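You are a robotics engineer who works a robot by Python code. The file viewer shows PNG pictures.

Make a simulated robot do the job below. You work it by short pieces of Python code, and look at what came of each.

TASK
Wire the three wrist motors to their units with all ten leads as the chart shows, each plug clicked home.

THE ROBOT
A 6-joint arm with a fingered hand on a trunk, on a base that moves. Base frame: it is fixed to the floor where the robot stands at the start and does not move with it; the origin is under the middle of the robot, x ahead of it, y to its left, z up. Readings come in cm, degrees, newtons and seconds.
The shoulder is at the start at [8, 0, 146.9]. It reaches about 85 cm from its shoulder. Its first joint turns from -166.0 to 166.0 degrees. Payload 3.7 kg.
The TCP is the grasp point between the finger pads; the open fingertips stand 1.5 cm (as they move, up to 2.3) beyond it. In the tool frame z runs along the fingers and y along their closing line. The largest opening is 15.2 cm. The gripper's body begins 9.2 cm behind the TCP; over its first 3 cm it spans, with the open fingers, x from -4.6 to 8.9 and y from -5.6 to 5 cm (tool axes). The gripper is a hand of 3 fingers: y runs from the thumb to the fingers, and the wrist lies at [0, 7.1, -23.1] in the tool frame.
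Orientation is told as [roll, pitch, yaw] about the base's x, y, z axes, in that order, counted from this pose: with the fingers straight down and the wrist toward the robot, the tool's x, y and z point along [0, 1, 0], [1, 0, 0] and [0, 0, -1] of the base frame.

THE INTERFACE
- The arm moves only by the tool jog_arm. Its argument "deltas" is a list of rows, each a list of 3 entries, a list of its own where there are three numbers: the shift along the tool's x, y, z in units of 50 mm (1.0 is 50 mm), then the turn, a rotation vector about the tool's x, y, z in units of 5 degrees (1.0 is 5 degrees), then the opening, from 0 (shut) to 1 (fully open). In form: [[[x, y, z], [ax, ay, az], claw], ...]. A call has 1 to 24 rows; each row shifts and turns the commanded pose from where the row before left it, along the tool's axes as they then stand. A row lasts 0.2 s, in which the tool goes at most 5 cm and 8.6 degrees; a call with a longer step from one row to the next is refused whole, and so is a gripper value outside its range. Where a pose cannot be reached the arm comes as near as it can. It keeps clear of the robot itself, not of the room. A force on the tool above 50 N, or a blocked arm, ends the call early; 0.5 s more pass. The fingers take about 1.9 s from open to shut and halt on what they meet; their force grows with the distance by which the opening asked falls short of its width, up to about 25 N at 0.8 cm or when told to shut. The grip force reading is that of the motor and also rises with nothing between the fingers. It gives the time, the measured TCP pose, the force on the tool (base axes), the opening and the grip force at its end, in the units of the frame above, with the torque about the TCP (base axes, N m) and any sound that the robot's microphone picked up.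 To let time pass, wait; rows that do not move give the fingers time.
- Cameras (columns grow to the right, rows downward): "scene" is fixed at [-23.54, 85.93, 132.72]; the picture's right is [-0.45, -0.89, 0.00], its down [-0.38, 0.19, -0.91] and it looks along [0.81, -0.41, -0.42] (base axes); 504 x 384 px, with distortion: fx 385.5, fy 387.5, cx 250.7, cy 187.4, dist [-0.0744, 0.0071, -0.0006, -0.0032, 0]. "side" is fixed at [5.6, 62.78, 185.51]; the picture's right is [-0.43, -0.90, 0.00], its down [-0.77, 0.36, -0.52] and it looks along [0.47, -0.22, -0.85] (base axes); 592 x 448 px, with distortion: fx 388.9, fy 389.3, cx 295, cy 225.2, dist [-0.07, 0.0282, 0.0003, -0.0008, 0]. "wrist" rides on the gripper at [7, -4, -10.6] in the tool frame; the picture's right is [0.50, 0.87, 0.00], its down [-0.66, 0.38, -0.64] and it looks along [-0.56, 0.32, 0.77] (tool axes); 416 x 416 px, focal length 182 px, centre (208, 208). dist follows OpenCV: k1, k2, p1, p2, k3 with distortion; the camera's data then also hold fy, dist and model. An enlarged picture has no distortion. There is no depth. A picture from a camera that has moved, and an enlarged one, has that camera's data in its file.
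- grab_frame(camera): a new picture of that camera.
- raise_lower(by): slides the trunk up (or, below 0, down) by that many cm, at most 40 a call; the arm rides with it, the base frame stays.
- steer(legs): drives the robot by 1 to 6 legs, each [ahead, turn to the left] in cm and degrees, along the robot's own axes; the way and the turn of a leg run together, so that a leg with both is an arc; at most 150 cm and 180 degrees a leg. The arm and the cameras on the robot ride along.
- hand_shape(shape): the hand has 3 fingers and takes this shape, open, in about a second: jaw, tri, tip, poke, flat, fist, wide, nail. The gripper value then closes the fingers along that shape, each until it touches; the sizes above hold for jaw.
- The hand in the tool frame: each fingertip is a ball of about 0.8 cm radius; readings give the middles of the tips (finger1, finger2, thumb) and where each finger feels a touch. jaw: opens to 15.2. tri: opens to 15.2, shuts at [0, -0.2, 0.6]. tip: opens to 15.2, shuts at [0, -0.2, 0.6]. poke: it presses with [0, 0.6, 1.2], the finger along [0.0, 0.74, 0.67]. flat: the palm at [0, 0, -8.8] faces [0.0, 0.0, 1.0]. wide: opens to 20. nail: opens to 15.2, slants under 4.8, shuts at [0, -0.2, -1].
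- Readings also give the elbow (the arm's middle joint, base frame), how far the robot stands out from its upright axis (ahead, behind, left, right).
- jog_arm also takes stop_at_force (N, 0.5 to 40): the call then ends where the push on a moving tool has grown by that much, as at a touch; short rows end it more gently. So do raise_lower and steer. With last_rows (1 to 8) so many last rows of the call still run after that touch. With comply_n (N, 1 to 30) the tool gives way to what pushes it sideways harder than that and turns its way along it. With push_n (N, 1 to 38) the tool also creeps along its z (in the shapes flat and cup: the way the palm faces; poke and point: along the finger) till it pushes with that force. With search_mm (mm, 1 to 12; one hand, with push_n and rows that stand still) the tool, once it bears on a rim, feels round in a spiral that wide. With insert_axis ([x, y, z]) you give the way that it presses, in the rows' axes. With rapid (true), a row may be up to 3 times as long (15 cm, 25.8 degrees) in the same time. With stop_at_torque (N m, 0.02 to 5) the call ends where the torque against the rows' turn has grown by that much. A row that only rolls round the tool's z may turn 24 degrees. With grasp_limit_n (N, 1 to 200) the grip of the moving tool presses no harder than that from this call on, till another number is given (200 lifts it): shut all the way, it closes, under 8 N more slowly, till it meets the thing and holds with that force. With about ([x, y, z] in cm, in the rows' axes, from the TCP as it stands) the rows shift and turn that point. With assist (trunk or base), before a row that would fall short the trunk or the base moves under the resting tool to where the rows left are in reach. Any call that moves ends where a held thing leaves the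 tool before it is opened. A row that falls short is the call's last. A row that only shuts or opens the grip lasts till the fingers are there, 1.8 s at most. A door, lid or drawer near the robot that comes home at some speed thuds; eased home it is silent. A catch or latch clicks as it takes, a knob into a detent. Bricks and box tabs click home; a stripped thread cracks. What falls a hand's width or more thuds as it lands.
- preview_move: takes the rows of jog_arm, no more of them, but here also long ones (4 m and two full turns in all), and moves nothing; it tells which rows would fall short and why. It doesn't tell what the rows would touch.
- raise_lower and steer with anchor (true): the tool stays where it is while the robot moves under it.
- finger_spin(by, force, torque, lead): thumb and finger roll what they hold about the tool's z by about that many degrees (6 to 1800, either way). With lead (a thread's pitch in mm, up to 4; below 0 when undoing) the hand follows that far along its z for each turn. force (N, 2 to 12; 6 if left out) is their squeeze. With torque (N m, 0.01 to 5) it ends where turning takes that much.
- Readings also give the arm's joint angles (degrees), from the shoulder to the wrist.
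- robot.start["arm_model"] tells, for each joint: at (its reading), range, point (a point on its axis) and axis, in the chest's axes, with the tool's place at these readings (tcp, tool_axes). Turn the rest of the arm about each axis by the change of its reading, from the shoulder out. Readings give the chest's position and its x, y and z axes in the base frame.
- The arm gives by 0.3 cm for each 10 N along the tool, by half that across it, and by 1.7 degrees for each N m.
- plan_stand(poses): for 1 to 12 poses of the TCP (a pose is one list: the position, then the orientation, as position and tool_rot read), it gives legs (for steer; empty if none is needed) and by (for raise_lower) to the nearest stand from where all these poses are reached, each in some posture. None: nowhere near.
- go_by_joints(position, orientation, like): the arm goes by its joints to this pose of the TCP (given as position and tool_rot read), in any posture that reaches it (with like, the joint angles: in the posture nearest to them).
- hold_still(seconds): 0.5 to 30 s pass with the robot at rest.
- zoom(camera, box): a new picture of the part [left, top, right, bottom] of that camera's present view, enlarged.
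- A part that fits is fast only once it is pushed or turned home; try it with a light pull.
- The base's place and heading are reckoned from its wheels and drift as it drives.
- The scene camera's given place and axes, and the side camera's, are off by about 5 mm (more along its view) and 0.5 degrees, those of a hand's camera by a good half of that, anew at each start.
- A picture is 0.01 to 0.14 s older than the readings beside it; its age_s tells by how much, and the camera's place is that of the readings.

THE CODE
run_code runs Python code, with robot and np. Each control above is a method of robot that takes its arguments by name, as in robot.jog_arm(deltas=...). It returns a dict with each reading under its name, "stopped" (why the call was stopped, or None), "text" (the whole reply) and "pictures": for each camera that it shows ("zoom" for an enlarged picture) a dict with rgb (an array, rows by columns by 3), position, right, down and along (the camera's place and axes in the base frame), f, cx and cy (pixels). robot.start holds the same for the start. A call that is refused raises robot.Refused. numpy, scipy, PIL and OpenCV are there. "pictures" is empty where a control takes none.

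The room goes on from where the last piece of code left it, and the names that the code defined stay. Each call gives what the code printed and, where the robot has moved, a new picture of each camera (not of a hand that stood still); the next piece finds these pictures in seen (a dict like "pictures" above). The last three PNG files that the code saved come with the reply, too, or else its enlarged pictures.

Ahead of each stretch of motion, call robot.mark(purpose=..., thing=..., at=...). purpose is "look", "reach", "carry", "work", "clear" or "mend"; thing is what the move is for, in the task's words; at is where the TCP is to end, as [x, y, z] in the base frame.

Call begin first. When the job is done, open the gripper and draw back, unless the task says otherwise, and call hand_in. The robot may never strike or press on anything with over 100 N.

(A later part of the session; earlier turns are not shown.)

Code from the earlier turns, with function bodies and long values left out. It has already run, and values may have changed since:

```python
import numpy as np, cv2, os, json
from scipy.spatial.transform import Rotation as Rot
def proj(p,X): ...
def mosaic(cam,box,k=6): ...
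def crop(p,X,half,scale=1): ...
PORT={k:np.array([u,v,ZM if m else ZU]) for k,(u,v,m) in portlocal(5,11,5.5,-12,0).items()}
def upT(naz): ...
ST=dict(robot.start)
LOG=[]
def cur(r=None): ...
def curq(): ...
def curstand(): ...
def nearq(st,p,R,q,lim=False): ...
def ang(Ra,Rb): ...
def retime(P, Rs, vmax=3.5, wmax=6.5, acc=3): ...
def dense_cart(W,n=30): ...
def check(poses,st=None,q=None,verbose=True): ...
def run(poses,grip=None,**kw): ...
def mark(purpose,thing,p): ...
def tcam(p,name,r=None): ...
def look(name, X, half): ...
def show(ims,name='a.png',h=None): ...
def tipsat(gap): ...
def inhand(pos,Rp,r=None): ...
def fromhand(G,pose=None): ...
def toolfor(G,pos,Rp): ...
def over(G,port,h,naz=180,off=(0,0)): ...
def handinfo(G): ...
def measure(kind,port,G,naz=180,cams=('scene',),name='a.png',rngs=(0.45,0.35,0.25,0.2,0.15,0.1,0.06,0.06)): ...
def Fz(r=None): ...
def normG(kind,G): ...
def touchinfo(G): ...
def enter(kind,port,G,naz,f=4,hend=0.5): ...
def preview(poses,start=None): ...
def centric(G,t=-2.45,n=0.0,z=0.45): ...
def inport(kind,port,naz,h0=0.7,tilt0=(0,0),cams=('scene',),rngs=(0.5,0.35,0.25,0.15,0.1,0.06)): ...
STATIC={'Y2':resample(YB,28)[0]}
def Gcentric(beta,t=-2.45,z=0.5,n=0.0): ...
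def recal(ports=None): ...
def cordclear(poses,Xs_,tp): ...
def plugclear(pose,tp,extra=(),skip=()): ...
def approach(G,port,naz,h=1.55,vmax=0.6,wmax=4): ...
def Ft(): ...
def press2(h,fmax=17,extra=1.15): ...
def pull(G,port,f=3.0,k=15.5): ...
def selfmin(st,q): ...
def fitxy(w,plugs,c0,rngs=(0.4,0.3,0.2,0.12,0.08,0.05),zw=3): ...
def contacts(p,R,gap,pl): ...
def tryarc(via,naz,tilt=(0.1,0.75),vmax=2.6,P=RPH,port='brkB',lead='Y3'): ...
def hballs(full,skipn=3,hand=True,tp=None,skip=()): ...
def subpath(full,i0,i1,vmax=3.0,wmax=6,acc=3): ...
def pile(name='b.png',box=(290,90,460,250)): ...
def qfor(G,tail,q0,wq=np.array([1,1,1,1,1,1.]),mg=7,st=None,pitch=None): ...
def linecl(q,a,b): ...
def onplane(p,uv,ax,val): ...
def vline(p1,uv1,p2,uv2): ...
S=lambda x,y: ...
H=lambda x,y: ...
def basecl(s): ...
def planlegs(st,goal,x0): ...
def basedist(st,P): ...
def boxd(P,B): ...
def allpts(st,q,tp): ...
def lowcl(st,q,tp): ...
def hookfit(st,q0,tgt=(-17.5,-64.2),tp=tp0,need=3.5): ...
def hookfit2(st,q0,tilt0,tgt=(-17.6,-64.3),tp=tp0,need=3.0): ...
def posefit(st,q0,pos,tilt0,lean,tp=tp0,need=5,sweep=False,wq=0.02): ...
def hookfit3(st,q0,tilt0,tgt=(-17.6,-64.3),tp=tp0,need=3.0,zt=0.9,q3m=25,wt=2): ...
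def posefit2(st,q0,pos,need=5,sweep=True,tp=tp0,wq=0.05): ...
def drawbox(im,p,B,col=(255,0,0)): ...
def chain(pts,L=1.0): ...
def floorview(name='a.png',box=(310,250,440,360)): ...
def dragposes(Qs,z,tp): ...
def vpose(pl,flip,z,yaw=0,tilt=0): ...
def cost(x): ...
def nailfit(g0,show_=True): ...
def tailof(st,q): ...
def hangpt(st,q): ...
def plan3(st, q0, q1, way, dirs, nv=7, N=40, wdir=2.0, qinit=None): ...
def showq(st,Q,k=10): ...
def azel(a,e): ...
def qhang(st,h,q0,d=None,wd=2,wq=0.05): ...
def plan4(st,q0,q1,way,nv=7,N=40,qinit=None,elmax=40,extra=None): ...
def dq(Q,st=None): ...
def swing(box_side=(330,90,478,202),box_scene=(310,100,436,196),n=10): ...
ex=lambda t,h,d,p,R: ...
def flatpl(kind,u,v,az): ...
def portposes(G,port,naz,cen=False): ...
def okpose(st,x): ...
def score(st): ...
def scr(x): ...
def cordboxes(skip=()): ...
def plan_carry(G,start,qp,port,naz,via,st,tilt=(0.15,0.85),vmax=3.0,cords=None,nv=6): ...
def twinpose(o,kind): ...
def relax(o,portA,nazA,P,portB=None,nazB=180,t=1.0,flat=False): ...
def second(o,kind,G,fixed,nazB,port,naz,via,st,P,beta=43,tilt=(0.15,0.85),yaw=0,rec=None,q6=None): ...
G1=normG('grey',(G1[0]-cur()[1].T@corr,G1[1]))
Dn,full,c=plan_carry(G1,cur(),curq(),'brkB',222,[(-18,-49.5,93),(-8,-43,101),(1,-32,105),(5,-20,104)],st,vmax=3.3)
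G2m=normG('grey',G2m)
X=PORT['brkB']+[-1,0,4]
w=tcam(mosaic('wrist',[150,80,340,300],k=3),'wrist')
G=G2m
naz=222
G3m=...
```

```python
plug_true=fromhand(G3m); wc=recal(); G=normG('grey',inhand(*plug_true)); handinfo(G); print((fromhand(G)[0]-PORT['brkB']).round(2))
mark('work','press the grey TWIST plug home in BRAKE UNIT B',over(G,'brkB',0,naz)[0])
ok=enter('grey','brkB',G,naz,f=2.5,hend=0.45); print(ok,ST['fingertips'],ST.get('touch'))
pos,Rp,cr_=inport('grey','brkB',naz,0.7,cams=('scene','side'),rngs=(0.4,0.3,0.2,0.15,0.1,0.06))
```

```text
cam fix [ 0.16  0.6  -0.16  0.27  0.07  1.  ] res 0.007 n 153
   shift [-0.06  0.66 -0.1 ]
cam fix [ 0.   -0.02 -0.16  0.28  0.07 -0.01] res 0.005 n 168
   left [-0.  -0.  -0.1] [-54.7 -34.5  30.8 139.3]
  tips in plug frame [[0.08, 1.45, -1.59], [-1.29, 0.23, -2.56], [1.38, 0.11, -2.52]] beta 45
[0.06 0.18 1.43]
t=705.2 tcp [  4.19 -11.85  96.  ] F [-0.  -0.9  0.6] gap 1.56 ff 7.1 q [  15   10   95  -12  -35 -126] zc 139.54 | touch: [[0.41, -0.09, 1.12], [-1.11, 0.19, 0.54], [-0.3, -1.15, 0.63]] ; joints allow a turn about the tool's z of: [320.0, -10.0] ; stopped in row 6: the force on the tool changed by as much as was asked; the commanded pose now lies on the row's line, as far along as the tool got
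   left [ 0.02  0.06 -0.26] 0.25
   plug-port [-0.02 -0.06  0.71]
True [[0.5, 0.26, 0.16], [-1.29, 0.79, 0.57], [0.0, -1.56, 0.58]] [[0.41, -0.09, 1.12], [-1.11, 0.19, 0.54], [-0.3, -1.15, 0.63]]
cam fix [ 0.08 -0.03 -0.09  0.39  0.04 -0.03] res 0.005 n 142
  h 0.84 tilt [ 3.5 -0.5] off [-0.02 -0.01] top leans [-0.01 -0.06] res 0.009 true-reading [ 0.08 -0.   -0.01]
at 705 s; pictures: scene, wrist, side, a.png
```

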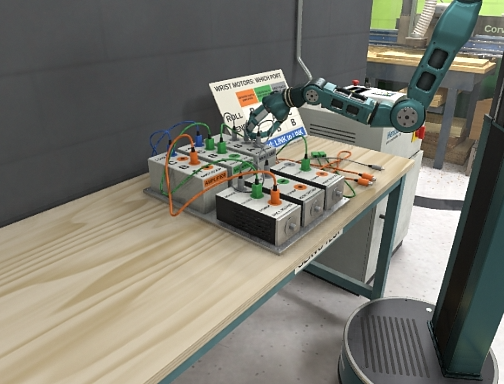

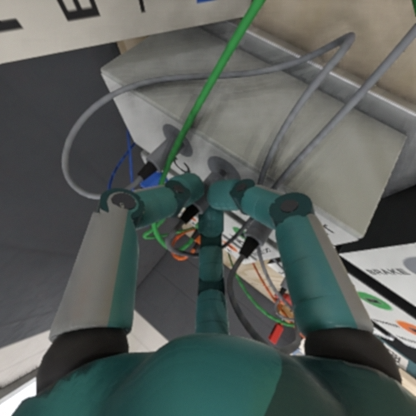

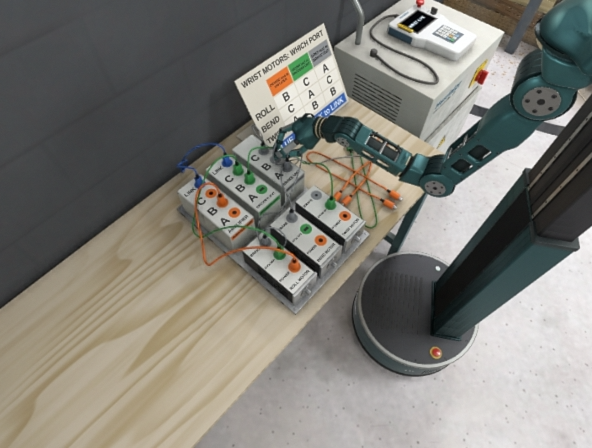

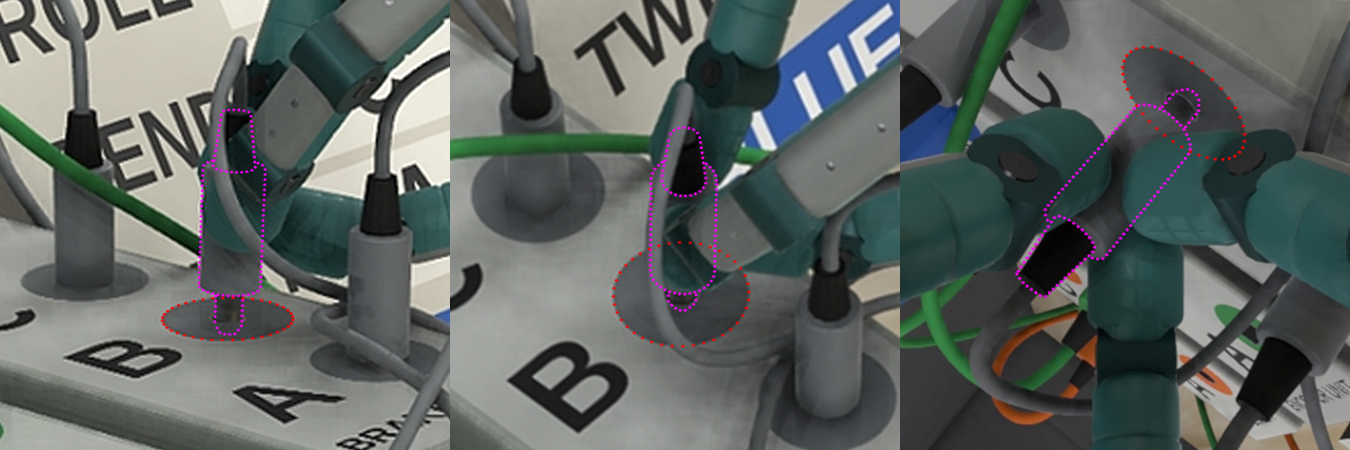

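```python
for i in list(range(33,42))+list(range(49,61))+list(range(70,82))+list(range(93,104)):
    r_=LOG[i]; tx=' ; '.join(l for l in r_['text'].split('\n') if any(k in l for k in('stopped','sound','snap','heard')))
    print(i,round(r_['time'],1),r_['position'][2],r_['force'],r_['finger_gap'],r_['finger_force'],tx[:90])
```

```text
33 86.9 95.22 [0.1, 0.3, -0.6] 1.89 10.8 
34 89.3 93.43 [-0.2, -0.3, -0.6] 1.9 11.3 stopped in row 10: the force on the tool changed by as much as was asked; the commanded po
35 91.0 92.88 [-1.8, 0.6, 4.9] 1.91 13.6 
36 92.7 92.26 [-3.7, 0.6, 12.7] 2.01 15.5 heard: snap
37 94.2 92.53 [0.4, -0.2, -8.4] 1.85 11.2 
38 100.9 91.59 [0.1, 0.0, -0.4] 2.69 0.1 
39 101.9 89.69 [-0.9, -0.6, 0.5] 2.69 0.1 
40 103.0 86.1 [0.5, 0.9, 0.1] 2.69 0.0 
41 105.3 84.26 [0.2, 0.2, 0.6] 2.7 0.1 stopped in row 8: the force on the tool changed by as much as was asked; the commanded pos
49 122.2 101.08 [-0.2, -0.7, 0.3] 1.63 5.9 
50 123.7 97.18 [-0.2, 0.3, -0.6] 1.62 6.2 
51 125.4 96.5 [-0.9, 0.5, 3.0] 1.69 12.6 
52 127.5 95.21 [-2.8, 0.3, 4.0] 1.0 5.4 
53 130.2 96.46 [-0.5, 0.0, -0.6] 3.69 0.0 
54 132.4 97.14 [0.2, 0.6, -1.3] 1.89 13.7 
55 133.9 97.48 [-0.2, -0.4, -0.5] 1.76 13.8 
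56 135.6 97.02 [-0.5, 0.3, 3.4] 1.8 13.8 
57 137.9 96.06 [-2.8, 0.9, 10.0] 1.92 21.8 heard: snap
58 139.4 96.11 [-0.9, 0.9, 0.5] 1.91 21.7 
59 140.7 96.21 [-1.0, 0.6, 0.6] 1.88 22.3 stopped in row 4: the force on the tool changed by as much as was asked; the commanded pos
60 141.8 96.35 [0.2, -0.2, 0.4] 3.32 0.0 
70 166.0 94.33 [0.2, -0.1, -0.2] 2.07 5.3 
71 168.1 94.34 [-0.1, 0.3, 0.5] 1.89 4.8 
72 170.1 93.53 [-0.3, -0.2, 2.1] 1.65 7.3 stopped in row 6: the force on the tool changed by as much as was asked; the commanded pos
73 173.7 93.81 [-5.0, 2.2, 0.5] 1.14 20.2 
74 175.2 93.46 [-4.3, 1.1, 3.9] 1.03 20.0 
75 177.1 92.73 [-1.7, -1.2, 11.0] 1.06 20.0 heard: snap
76 179.4 93.68 [-0.9, -0.6, -0.3] 0.98 20.4 
77 180.5 94.51 [0.1, -0.3, -0.1] 0.89 19.7 heard: pop
78 182.4 93.74 [0.1, -0.5, 0.1] 0.89 19.4 stopped in row 6: the force on the tool changed by as much as was asked; the commanded pos
79 184.3 92.74 [1.0, -0.6, 10.0] 1.05 20.6 heard: snap
80 185.4 92.9 [1.1, 0.6, 1.3] 1.02 19.7 
81 186.3 92.94 [1.5, -0.4, -5.5] 1.02 19.4 
93 215.5 98.41 [-0.4, 0.5, -0.3] 1.27 3.0 
94 217.0 97.05 [0.5, -0.1, -0.6] 1.29 3.5 
95 218.8 96.39 [-0.2, 0.3, -0.4] 1.32 2.9 stopped in row 6: the force on the tool changed by as much as was asked; the commanded pos
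96 221.1 95.46 [-3.5, 2.1, 7.1] 1.09 17.8 
97 223.0 96.83 [-0.2, 1.5, -0.5] 3.42 0.1 
98 228.0 96.79 [0.1, 1.0, -0.3] 1.33 17.0 
99 229.9 96.24 [-2.0, -0.2, 8.3] 1.34 20.0 
100 230.7 95.93 [-0.8, -0.9, 12.8] 1.34 19.5 heard: snap
101 232.3 96.02 [-0.8, 0.3, 0.3] 1.32 13.7 
102 233.2 96.31 [-0.6, -0.4, -2.4] 1.27 19.9 
103 235.7 103.49 [-0.6, 0.5, -0.3] 3.38 0.0
at 705 s; pictures: none, as the robot has not moved
```

```python
Gc=Gcentric(16,t=-2.5); st=curstand()
for nz in(200,210,222,235,250):
    x=over(Gc,'brkB',0.65,nz); x0=over(Gc,'brkB',0.0,nz); q=nearq(st,*x,curq())
    print(nz,None if q is None else q.round(),[cordclear([y],[STATIC[k]],tipsat(2.4))[0] for k in('G2','Y1','Y2') for y in(x,)],[cordclear([x0],[STATIC[k]],tipsat(1.3))[0] for k in('G2','Y1','Y2')],plugclear(x,tipsat(2.4)),plugclear(x0,tipsat(1.3)))
print(cordclear([cur()],[STATIC['G2']],np.array(ST['fingertips'])))
X=PORT['brkB']+[-1,0,4]; a=crop(look('scene',X,9),X,135,2.4); b=crop(look('side',X,9),X,135,2.4)
ims=[]
for c_ in(a,b):
    im=np.ascontiguousarray(c_['rgb']).copy()
    for k in('G2','Y1','Y2'):
        for x in proj(c_,STATIC[k]): cv2.circle(im,(int(x[0]),int(x[1])),2,(255,0,255),-1)
    ims.append(im)
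show(ims,'a.png')
```

```text
200 [   3.   32.   78.  -39.  -79. -110.] [1.6, -0.3, 1.0] [1.9, -0.5, 0.8] 0.0 0.0
210 [   5.   30.   81.  -33.  -73. -121.] [1.3, -0.2, 1.1] [1.7, -0.4, 0.9] 0.7 0.6
222 [   8.   28.   84.  -22.  -68. -134.] [1.1, 0.9, 1.3] [1.4, 0.8, 1.1] 1.2 1.4
235 [  11.   28.   85.  -10.  -64. -150.] [1.0, 2.2, 1.6] [1.3, 2.1, 1.4] 1.0 1.3
250 [  15.   29.   82.    6.  -63. -170.] [0.9, 2.3, 1.9] [1.1, 2.2, 1.7] 0.8 1.0
[2.3]
at 705 s; pictures: a.png
```

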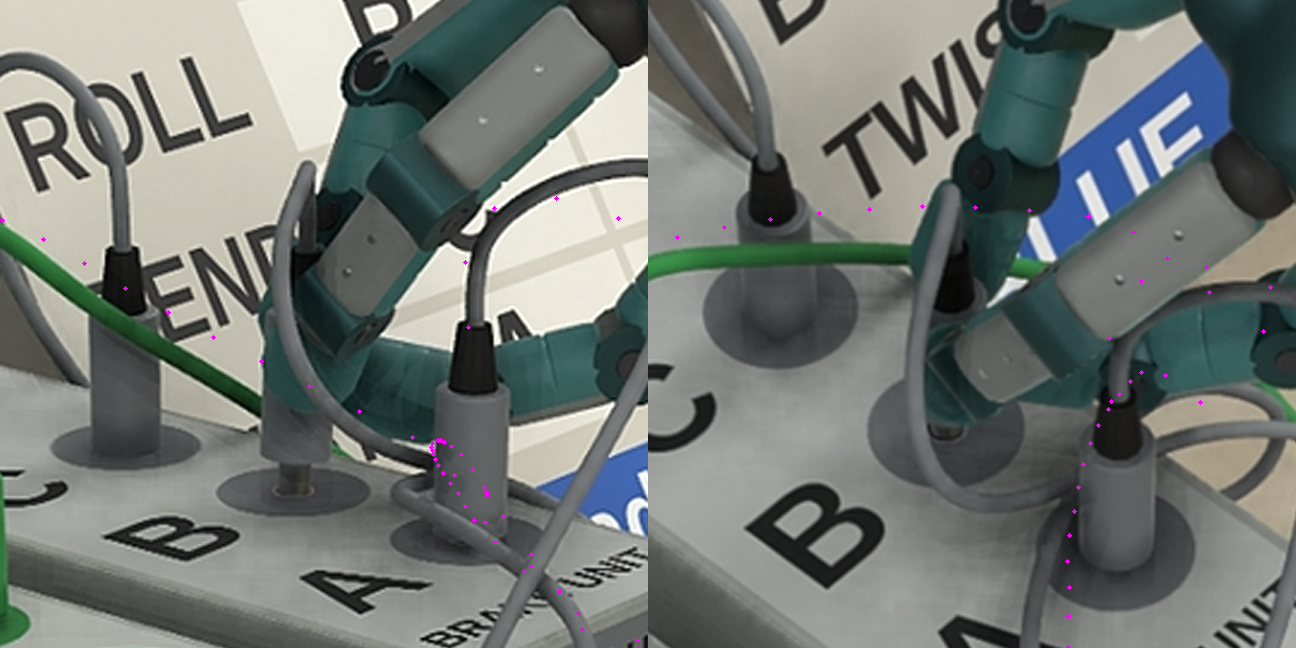

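```python
p,R=cur(); r=run([(p+[0,0.02,-z],R) for z in(0.08,0.16,0.24,0.32)],stop_at_force=3.2); print(ST['fingertips'],ST.get('touch'))
pos,Rp,cr_=inport('grey','brkB',naz,0.6,tilt0=(2,0),cams=('scene','side'),rngs=(0.3,0.2,0.15,0.1,0.06))
```

```text
t=706.7 tcp [  4.19 -11.9   95.91] F [-1.1 -0.2  0.5] gap 1.56 ff 9.1 q [  15   10   95  -12  -35 -126] zc 139.53 | touch: [[0.39, -0.08, 1.13], [-1.1, 0.21, 0.54], [-0.32, -1.09, 0.65]] ; joints allow a turn about the tool's z of: [320.0, -10.0] ; stopped in row 4: the force on the tool changed by as much as was asked; the commanded pose now lies on the row's line, as far along as the tool got
   left [-0.    0.07 -0.23] 0.25
[[0.5, 0.26, 0.16], [-1.26, 0.72, 0.61], [-0.02, -1.5, 0.51]] [[0.39, -0.08, 1.13], [-1.1, 0.21, 0.54], [-0.32, -1.09, 0.65]]
cam fix [ 0.1  -0.02 -0.23  0.31 -0.02 -0.  ] res 0.005 n 144
  h 0.78 tilt [ 3.8 -1.1] off [-0.01 -0.  ] top leans [-0.02 -0.07] res 0.011 true-reading [ 0.1   0.01 -0.17]
at 707 s; pictures: scene, wrist, side, a.png
```

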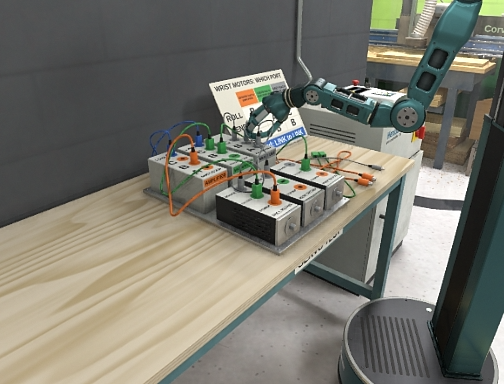

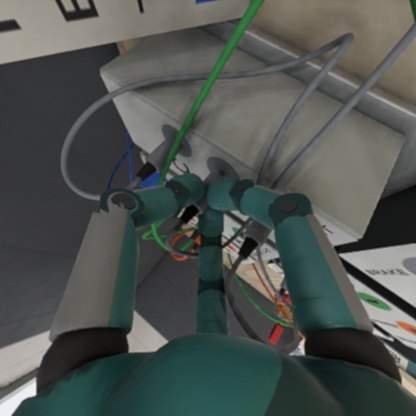

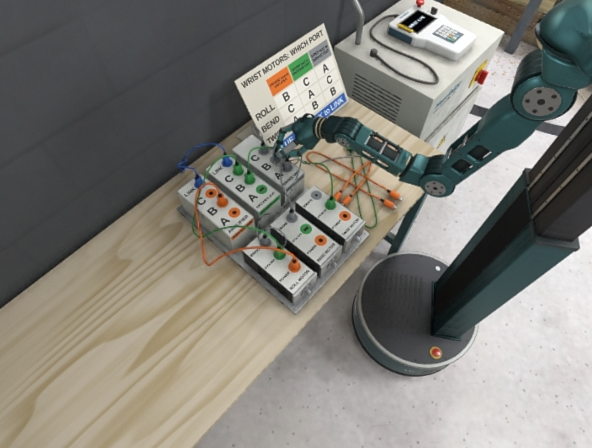

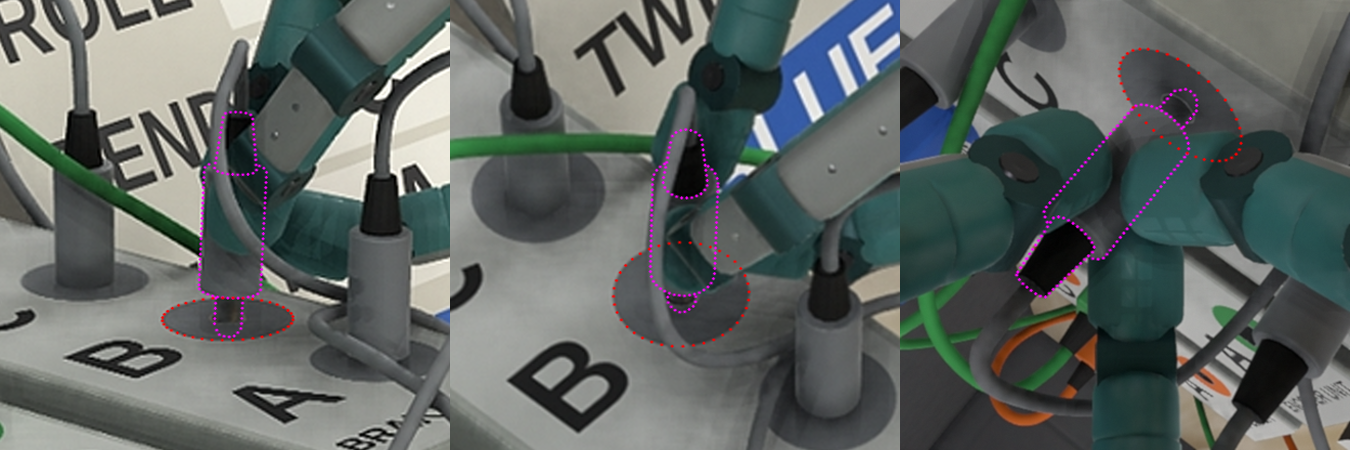

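```python
pin_=np.mean(np.array(ST['touch'][1:],float),0); p,R=cur(); Pw=p+R@pin_; print('pinch',(Pw+cr_-PORT['brkB']).round(2),((Pw+cr_-pos)@Rp).round(2))
Pt=np.r_[PORT['brkB'][:2]-cr_[:2]*0.7,Pw[2]-0.03]
def Rtool(beta,nz): return upT(nz)@Gcentric(beta)[1].T
R1=Rtool(20,240); print(ang(R,Rtool(44,222)),ang(R,R1))
from scipy.spatial.transform import Slerp
sl=Slerp([0,1],Rot.from_matrix([R,R1])); ts=[0.05,0.16,0.31,0.48,0.65,0.8,0.92,1.0]
poses=[((Pw+(Pt-Pw)*min(1,t_*3))-sl(t_).as_matrix()@pin_,sl(t_).as_matrix()) for t_ in ts]; c=check(poses)
print([plugclear(x,np.array(ST['fingertips'])) for x in poses])
if preview(poses):
    r=run(poses,stop_at_force=6); print(r['fingertips'])
naz=240; pos,Rp,cr_=inport('grey','brkB',naz,0.75,cams=('scene','side'),rngs=(0.4,0.3,0.2,0.15,0.1,0.06))
```

```text
pinch [ 0.04 -0.22  3.03] [ 0.08 -0.08 -2.26]
2.494026435424667 29.9536598153408
  rows 8 margins [149.  77.  52. 153.  55.  15.] hand 1.7 arm 10.5 maxdq 5 end [  15.   25.   88.   -1.  -60. -157.]
[1.2, 1.3, 1.3, 1.4, 1.4, 1.4, 1.4, 1.4]
   preview: every row is in reach
t=708.8 tcp [  4.35 -11.81  96.32] F [-0.2  0.3  1.1] gap 1.37 ff 6.6 q [  15   25   88   -1  -60 -157] zc 139.54 | touch: [-, [-1.1, 0.06, 0.57], [-0.37, -1.03, 0.57]] ; joints allow a turn about the tool's z of: [130.0, -10.0]
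   left [ 0.06 -0.03  0.  ] 0.45
[[0.15, 0.11, 0.09], [-1.2, 0.71, 0.52], [-0.03, -1.4, 0.45]]
cam fix [ 0.08 -0.15 -0.1   0.35  0.11 -0.08] res 0.004 n 168
  h 0.77 tilt [-0.7  0.4] off [-0.03  0.13] top leans [0.01 0.01] res 0.013 true-reading [ 0.07 -0.09 -0.03]
at 709 s; pictures: scene, wrist, side, a.png
```

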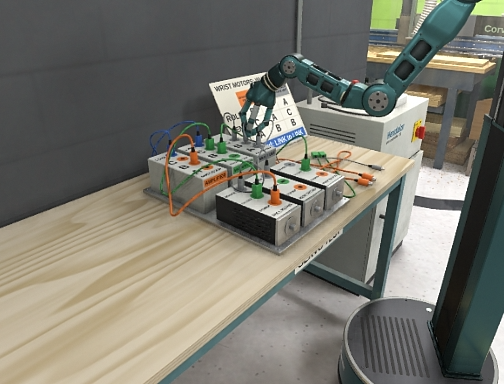

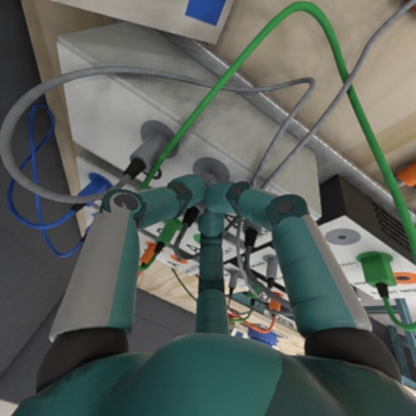

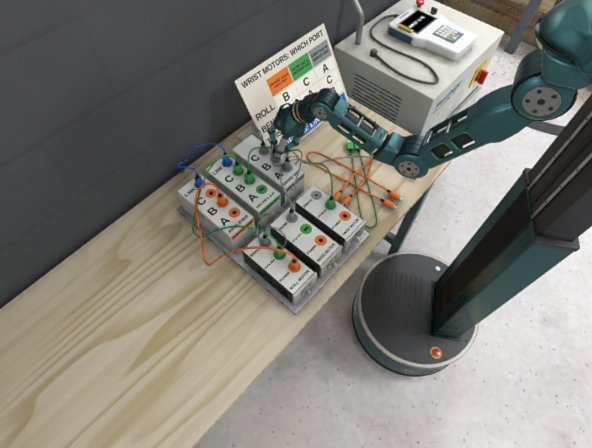

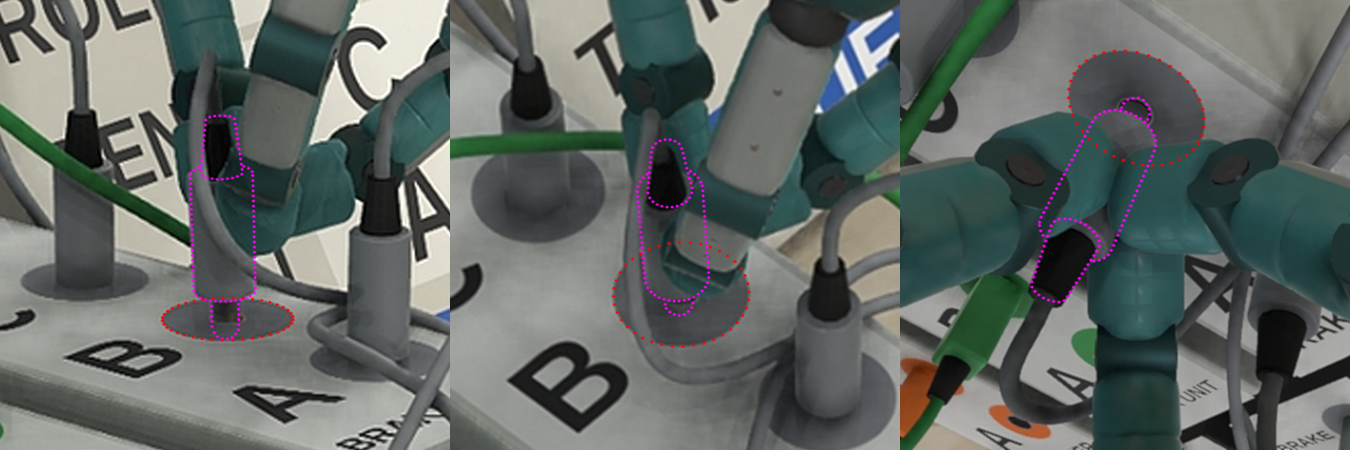

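```python
Gc=Gcentric(20,t=-2.4); tgt=toolfor(Gc,np.r_[PORT['brkB'][:2]+[0,0.05],PORT['brkB'][2]+0.76]-cr_*[1,1,0],upT(naz)); p,R=cur(); print((tgt[0]-p).round(2),ang(R,tgt[1]))
r=run([(p,R),(p+(tgt[0]-p)*0.3,tgt[1]),(p+(tgt[0]-p)*0.75,tgt[1]),tgt],grip=2.3/15.2); print(r['fingertips'])
pos,Rp,cr_=inport('grey','brkB',naz,0.75,cams=('scene','side'),rngs=(0.4,0.3,0.2,0.15,0.1,0.06))
g=inhand(pos-cr_,Rp); print('axis at tips',centric(g)[1].round(2))
```

```text
[0.49 0.81 0.19] 0.4530048210462311
t=710.7 tcp [  4.9  -11.04  96.46] F [ 0.7 -0.2  0.2] gap 2.25 ff 0.1 q [  14   26   86   -1  -60 -157] zc 139.54 | joints allow a turn about the tool's z of: [330.0, -10.0]
   left [-0.06  0.03  0.05] 0.35
[[1.46, 0.75, 0.4], [-1.57, 0.83, 0.63], [0.05, -1.9, 0.69]]
cam fix [-0.05 -0.09 -0.16  0.28  0.01 -0.19] res 0.005 n 161
  h 0.84 tilt [-6.9  3.3] off [0.01 0.01] top leans [0.06 0.12] res 0.011 true-reading [-0.02 -0.04 -0.11]
axis at tips [-0.04  0.39 -2.18]
at 711 s; pictures: scene, wrist, side, a.png
```

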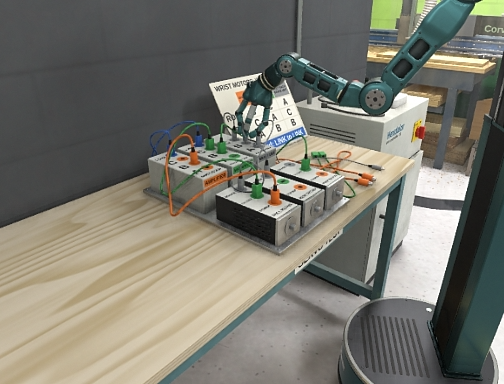

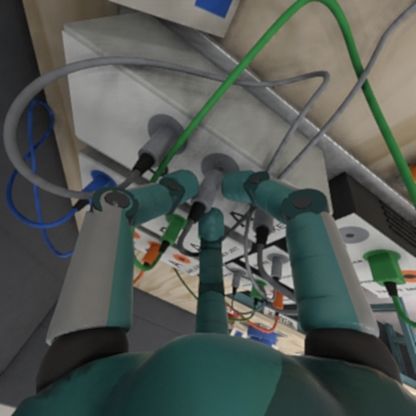

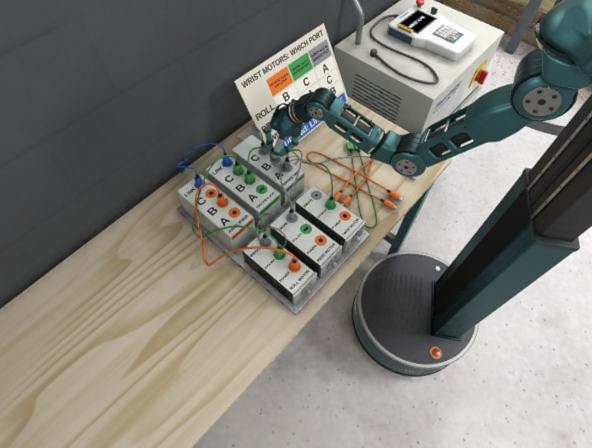

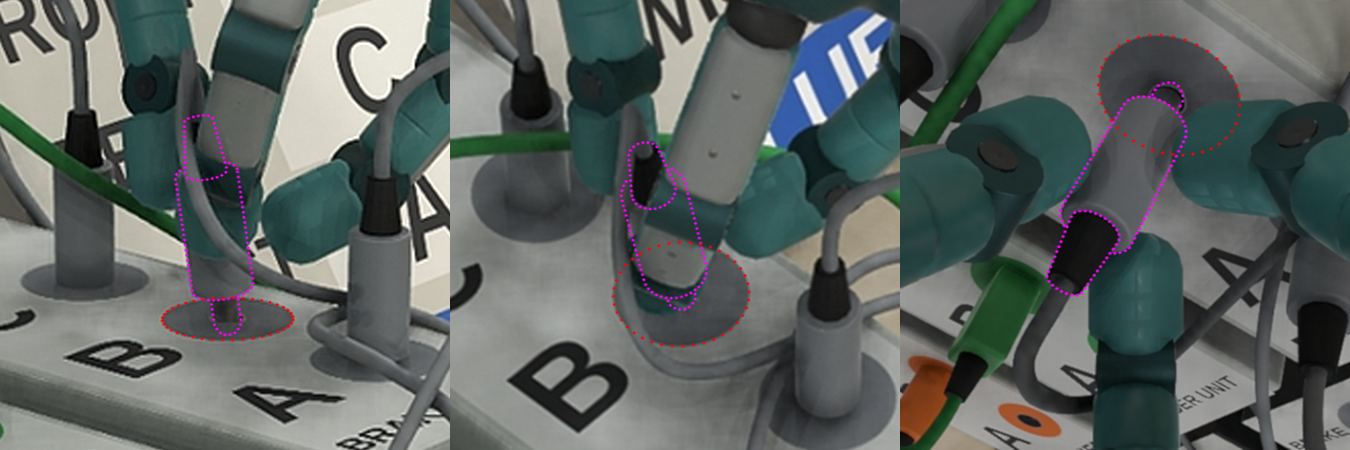

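```python
p,R=cur(); dn=-upT(naz)[:,1]*0.36+[0,0,0.1]
r=run([(p+dn*0.6,R),(p+dn,R),(p+dn,R)],grip=[2.3/15.2,2.3/15.2,0.0],grasp_limit_n=20); print(r['fingertips'])
pos,Rp,cr_=inport('grey','brkB',naz,0.8,tilt0=(-6,3),cams=('scene','side'),rngs=(0.4,0.3,0.2,0.15,0.1,0.06))
g=inhand(pos-cr_,Rp); print('axis at tips',centric(g)[1].round(2)); touchinfo(g)
```

```text
t=712.3 tcp [  5.07 -10.66  96.54] F [-0.1 -0.2  0. ] gap 1.16 ff 13.9 q [  14   27   86   -2  -60 -156] zc 139.54 | touch: [[0.85, 0.35, 1.05], [-0.67, 0.31, 0.54], [-0.08, -1.04, 0.56]] ; joints allow a turn about the tool's z of: [200.0, -10.0]
   left [ 0.01 -0.06  0.02] 0.1
[[1.18, 0.64, 0.62], [-1.07, 0.56, 0.67], [-0.07, -1.54, 0.62]]
cam fix [-0.09 -0.11 -0.2   0.25  0.18 -0.18] res 0.005 n 177
  h 0.87 tilt [-5.4  1.9] off [0.02 0.  ] top leans [0.03 0.09] res 0.009 true-reading [-0.09 -0.06 -0.15]
axis at tips [-0.11 -0.06 -2.24]
  touches in plug frame [[-0.01, 0.5, -1.31], [-0.72, -0.48, -2.35], [0.75, -0.65, -2.38]]
at 712 s; pictures: scene, wrist, side, a.png
```

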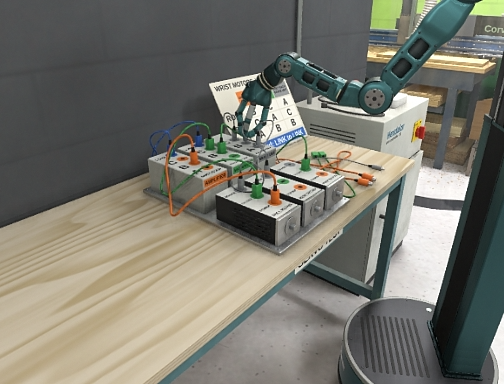

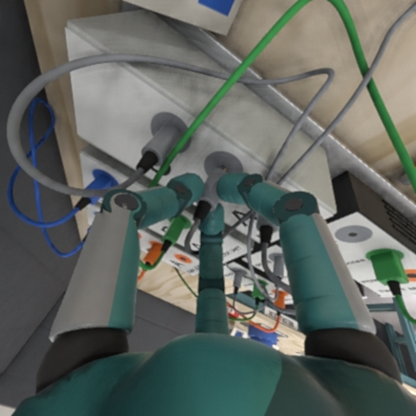

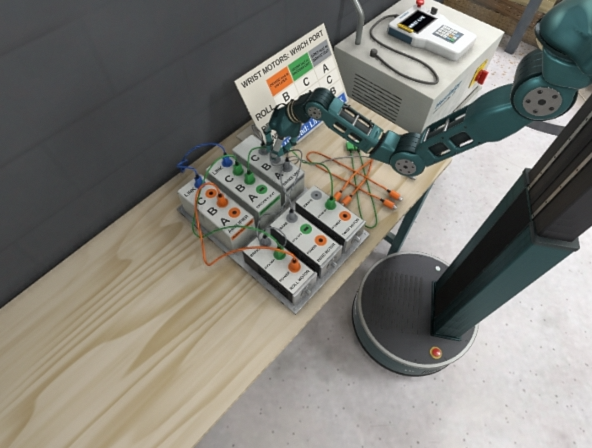

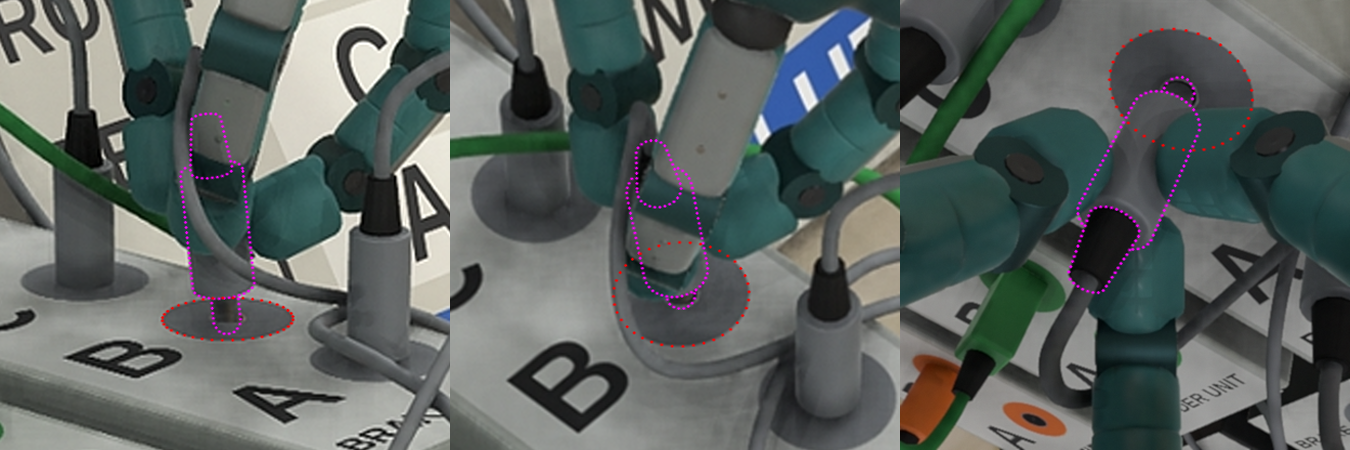

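```python
G=normG('grey',inhand(pos,Rp)); n_=fromhand(G)[1][:,1]; nz=np.degrees(np.arctan2(n_[1],n_[0]))%360; print(nz)
ps=retime(*dense_cart([cur(),over(G,'brkB',0.8,nz)]),vmax=0.2,wmax=2.5,acc=1); r=run(ps)
ok=press2(0.8); print(ok,ST['fingertips'])
pos,Rp,cr_=inport('grey','brkB',nz,0.05 if ok else 0.5,cams=('scene','side'),rngs=(0.3,0.25,0.15,0.1,0.06))
```

```text
239.65249084734194
t=713.5 tcp [  4.85 -11.18  96.46] F [-1.6 -2.7  0.1] gap 1.13 ff 19.7 q [  16   24   88    4  -56 -157] zc 139.53 | touch: [[0.94, 0.28, 1.09], [-0.68, 0.32, 0.53], [-0.06, -1.0, 0.49]] ; joints allow a turn about the tool's z of: [330.0, -10.0]
   left [0.08 0.16 0.03] 0.3
t=716.0 tcp [  4.84 -11.31  95.61] F [-2.9 -1.6 13.4] gap 1.17 ff 19.7 q [  16   23   86    4  -54 -158] zc 139.55 | touch: [[0.87, 0.3, 1.13], [-0.71, 0.21, 0.47], [0.02, -0.99, 0.58]] ; joints allow a turn about the tool's z of: [340.0, -10.0] ; heard: snap
   left [-0.08 -0.01 -1.1 ] 1.0
True [[1.05, 0.64, 0.63], [-1.08, 0.61, 0.55], [-0.07, -1.54, 0.62]]
cam fix [-0.07 -0.12 -0.23  0.25  0.08 -0.2 ] res 0.006 n 169
  h 0.02 tilt [ 3.3 -0. ] off [ 0.   -0.05] top leans [-0.   -0.06] res 0.005 true-reading [-0.04 -0.07 -0.18]
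at 716 s; pictures: scene, wrist, side, a.png
```

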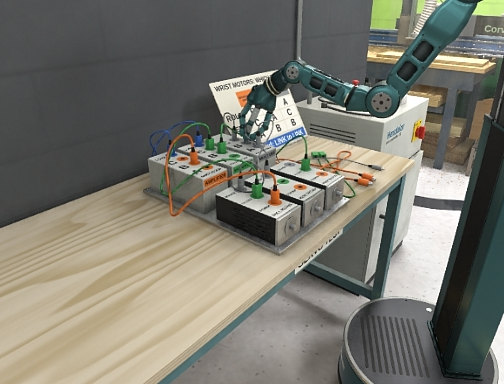

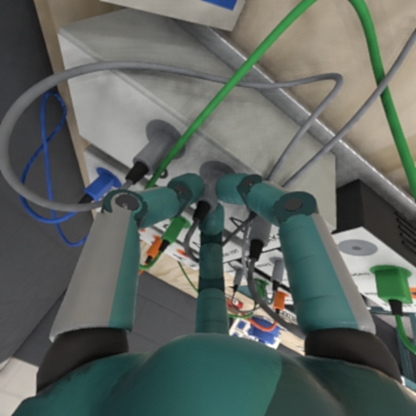

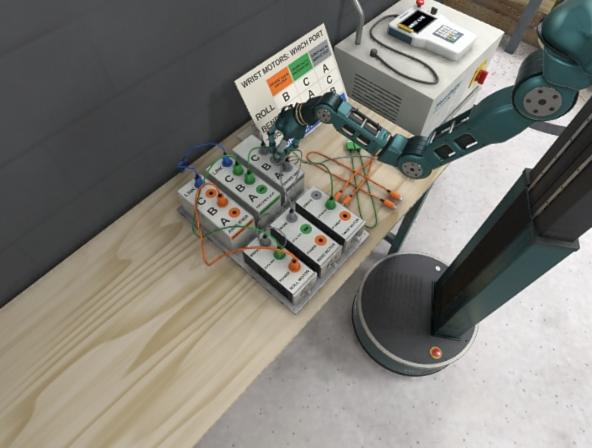

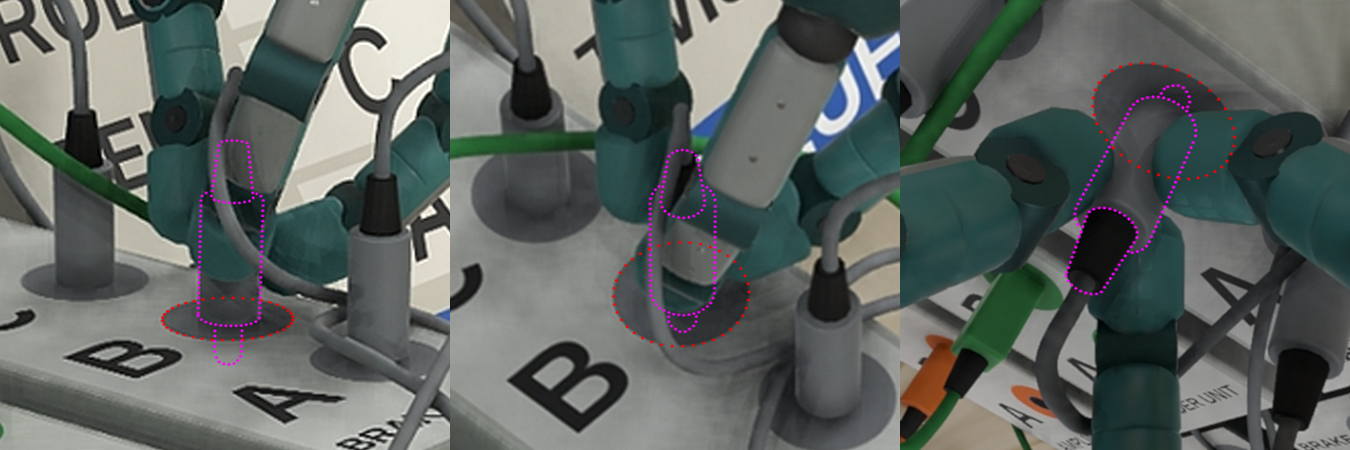

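```python
import inspect
print(Ft(), cur()[0])
mark('work','grey plug at brake B: light check pull',cur()[0]+[0,0,0.2])
pull(G,'brkB')
```

```text
[-2.93821999 -1.56743845 13.4       ] [  4.84120804 -11.31229746  95.61014311]
t=717.5 tcp [  4.82 -11.24  95.72] F [ 1.2 -1.6  0.6] gap 1.17 ff 14.4 q [  16   23   87    4  -55 -157] zc 139.55 | touch: [[0.87, 0.3, 0.94], [-0.71, 0.08, 0.47], [-0.08, -1.02, 0.52]] ; joints allow a turn about the tool's z of: [330.0, -10.0]
   left [-0.1  -0.13  0.95] 0.84
   pull -0.6 N, hand rose 0.11 of 1.06
at 717 s; pictures: scene, wrist, side
```

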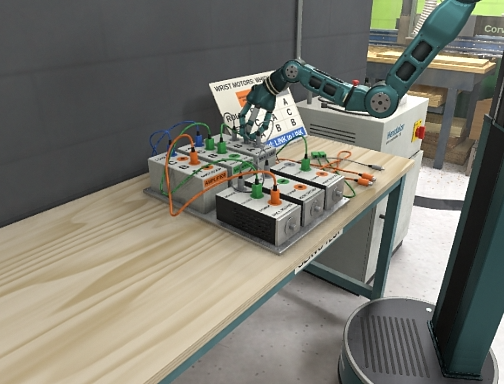

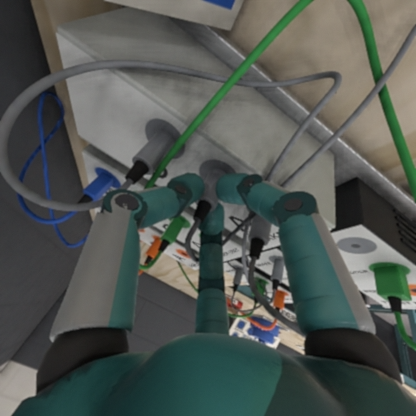

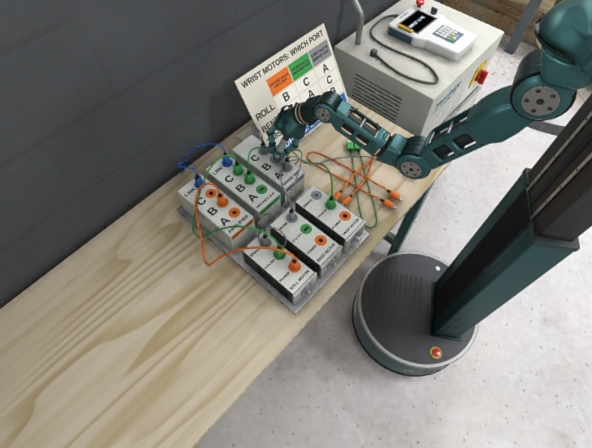

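```python
p,R=cur(); r=run([(p+[0,0,0.25],R)]); print(Fz())
pos,Rp,cr=inport('grey','brkB',240,h0=0.05)
```

```text
t=718.1 tcp [  4.78 -11.25  95.77] F [1.7 0.1 0.1] gap 1.13 ff 14.2 q [  16   23   87    4  -55 -157] zc 139.52 | touch: [[0.83, 0.22, 0.81], [-0.62, 0.14, 0.38], [-0.04, -1.01, 0.5]] ; joints allow a turn about the tool's z of: [330.0, -10.0]
   left [0.04 0.   0.2 ] 0.1
0.1
cam fix [ 0.1  -0.06 -0.28  0.34  0.1  -0.06] res 0.005 n 180
  h -0.31 tilt [-5.6 -2.2] off [-0.  -0.1] top leans [-0.04  0.1 ] res 0.011 true-reading [ 0.1  -0.01 -0.21]
at 718 s; pictures: scene, wrist, side, a.png
```

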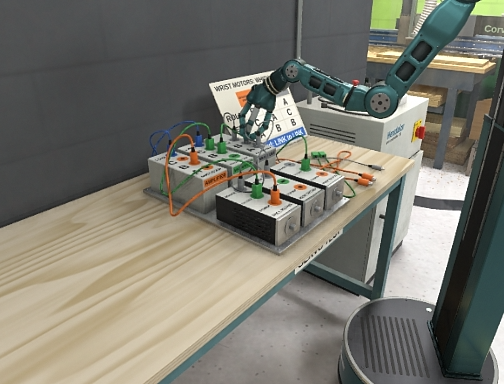

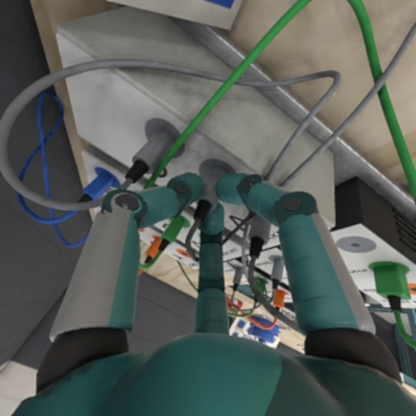

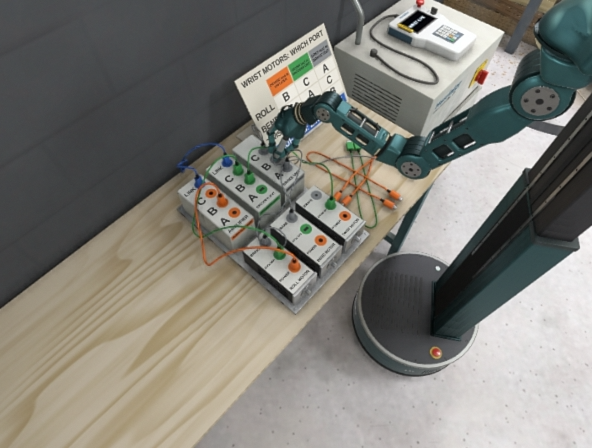

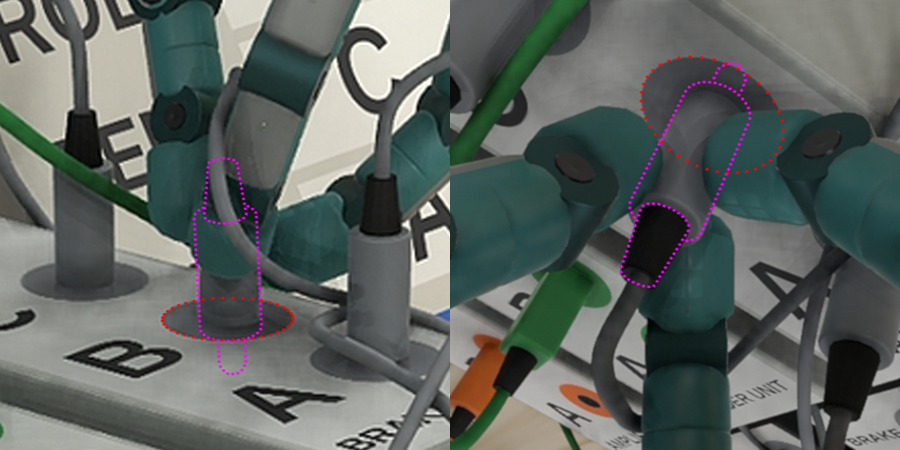

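```python
p,R=cur(); r=run([(p+[0,0,0.2],R)]); print(Fz())
```

```text
t=718.8 tcp [  4.87 -11.22  95.72] F [-0.3 -0.5 -1.2] gap 1.14 ff 14.2 q [  16   24   87    4  -56 -157] zc 139.52 | touch: [[0.84, 0.24, 0.94], [-0.61, 0.15, 0.48], [-0.02, -1.03, 0.57]] ; joints allow a turn about the tool's z of: [330.0, -10.0]
   left [-0.09 -0.03  0.25] 0.24
-1.2
at 719 s; pictures: scene, wrist, side
```

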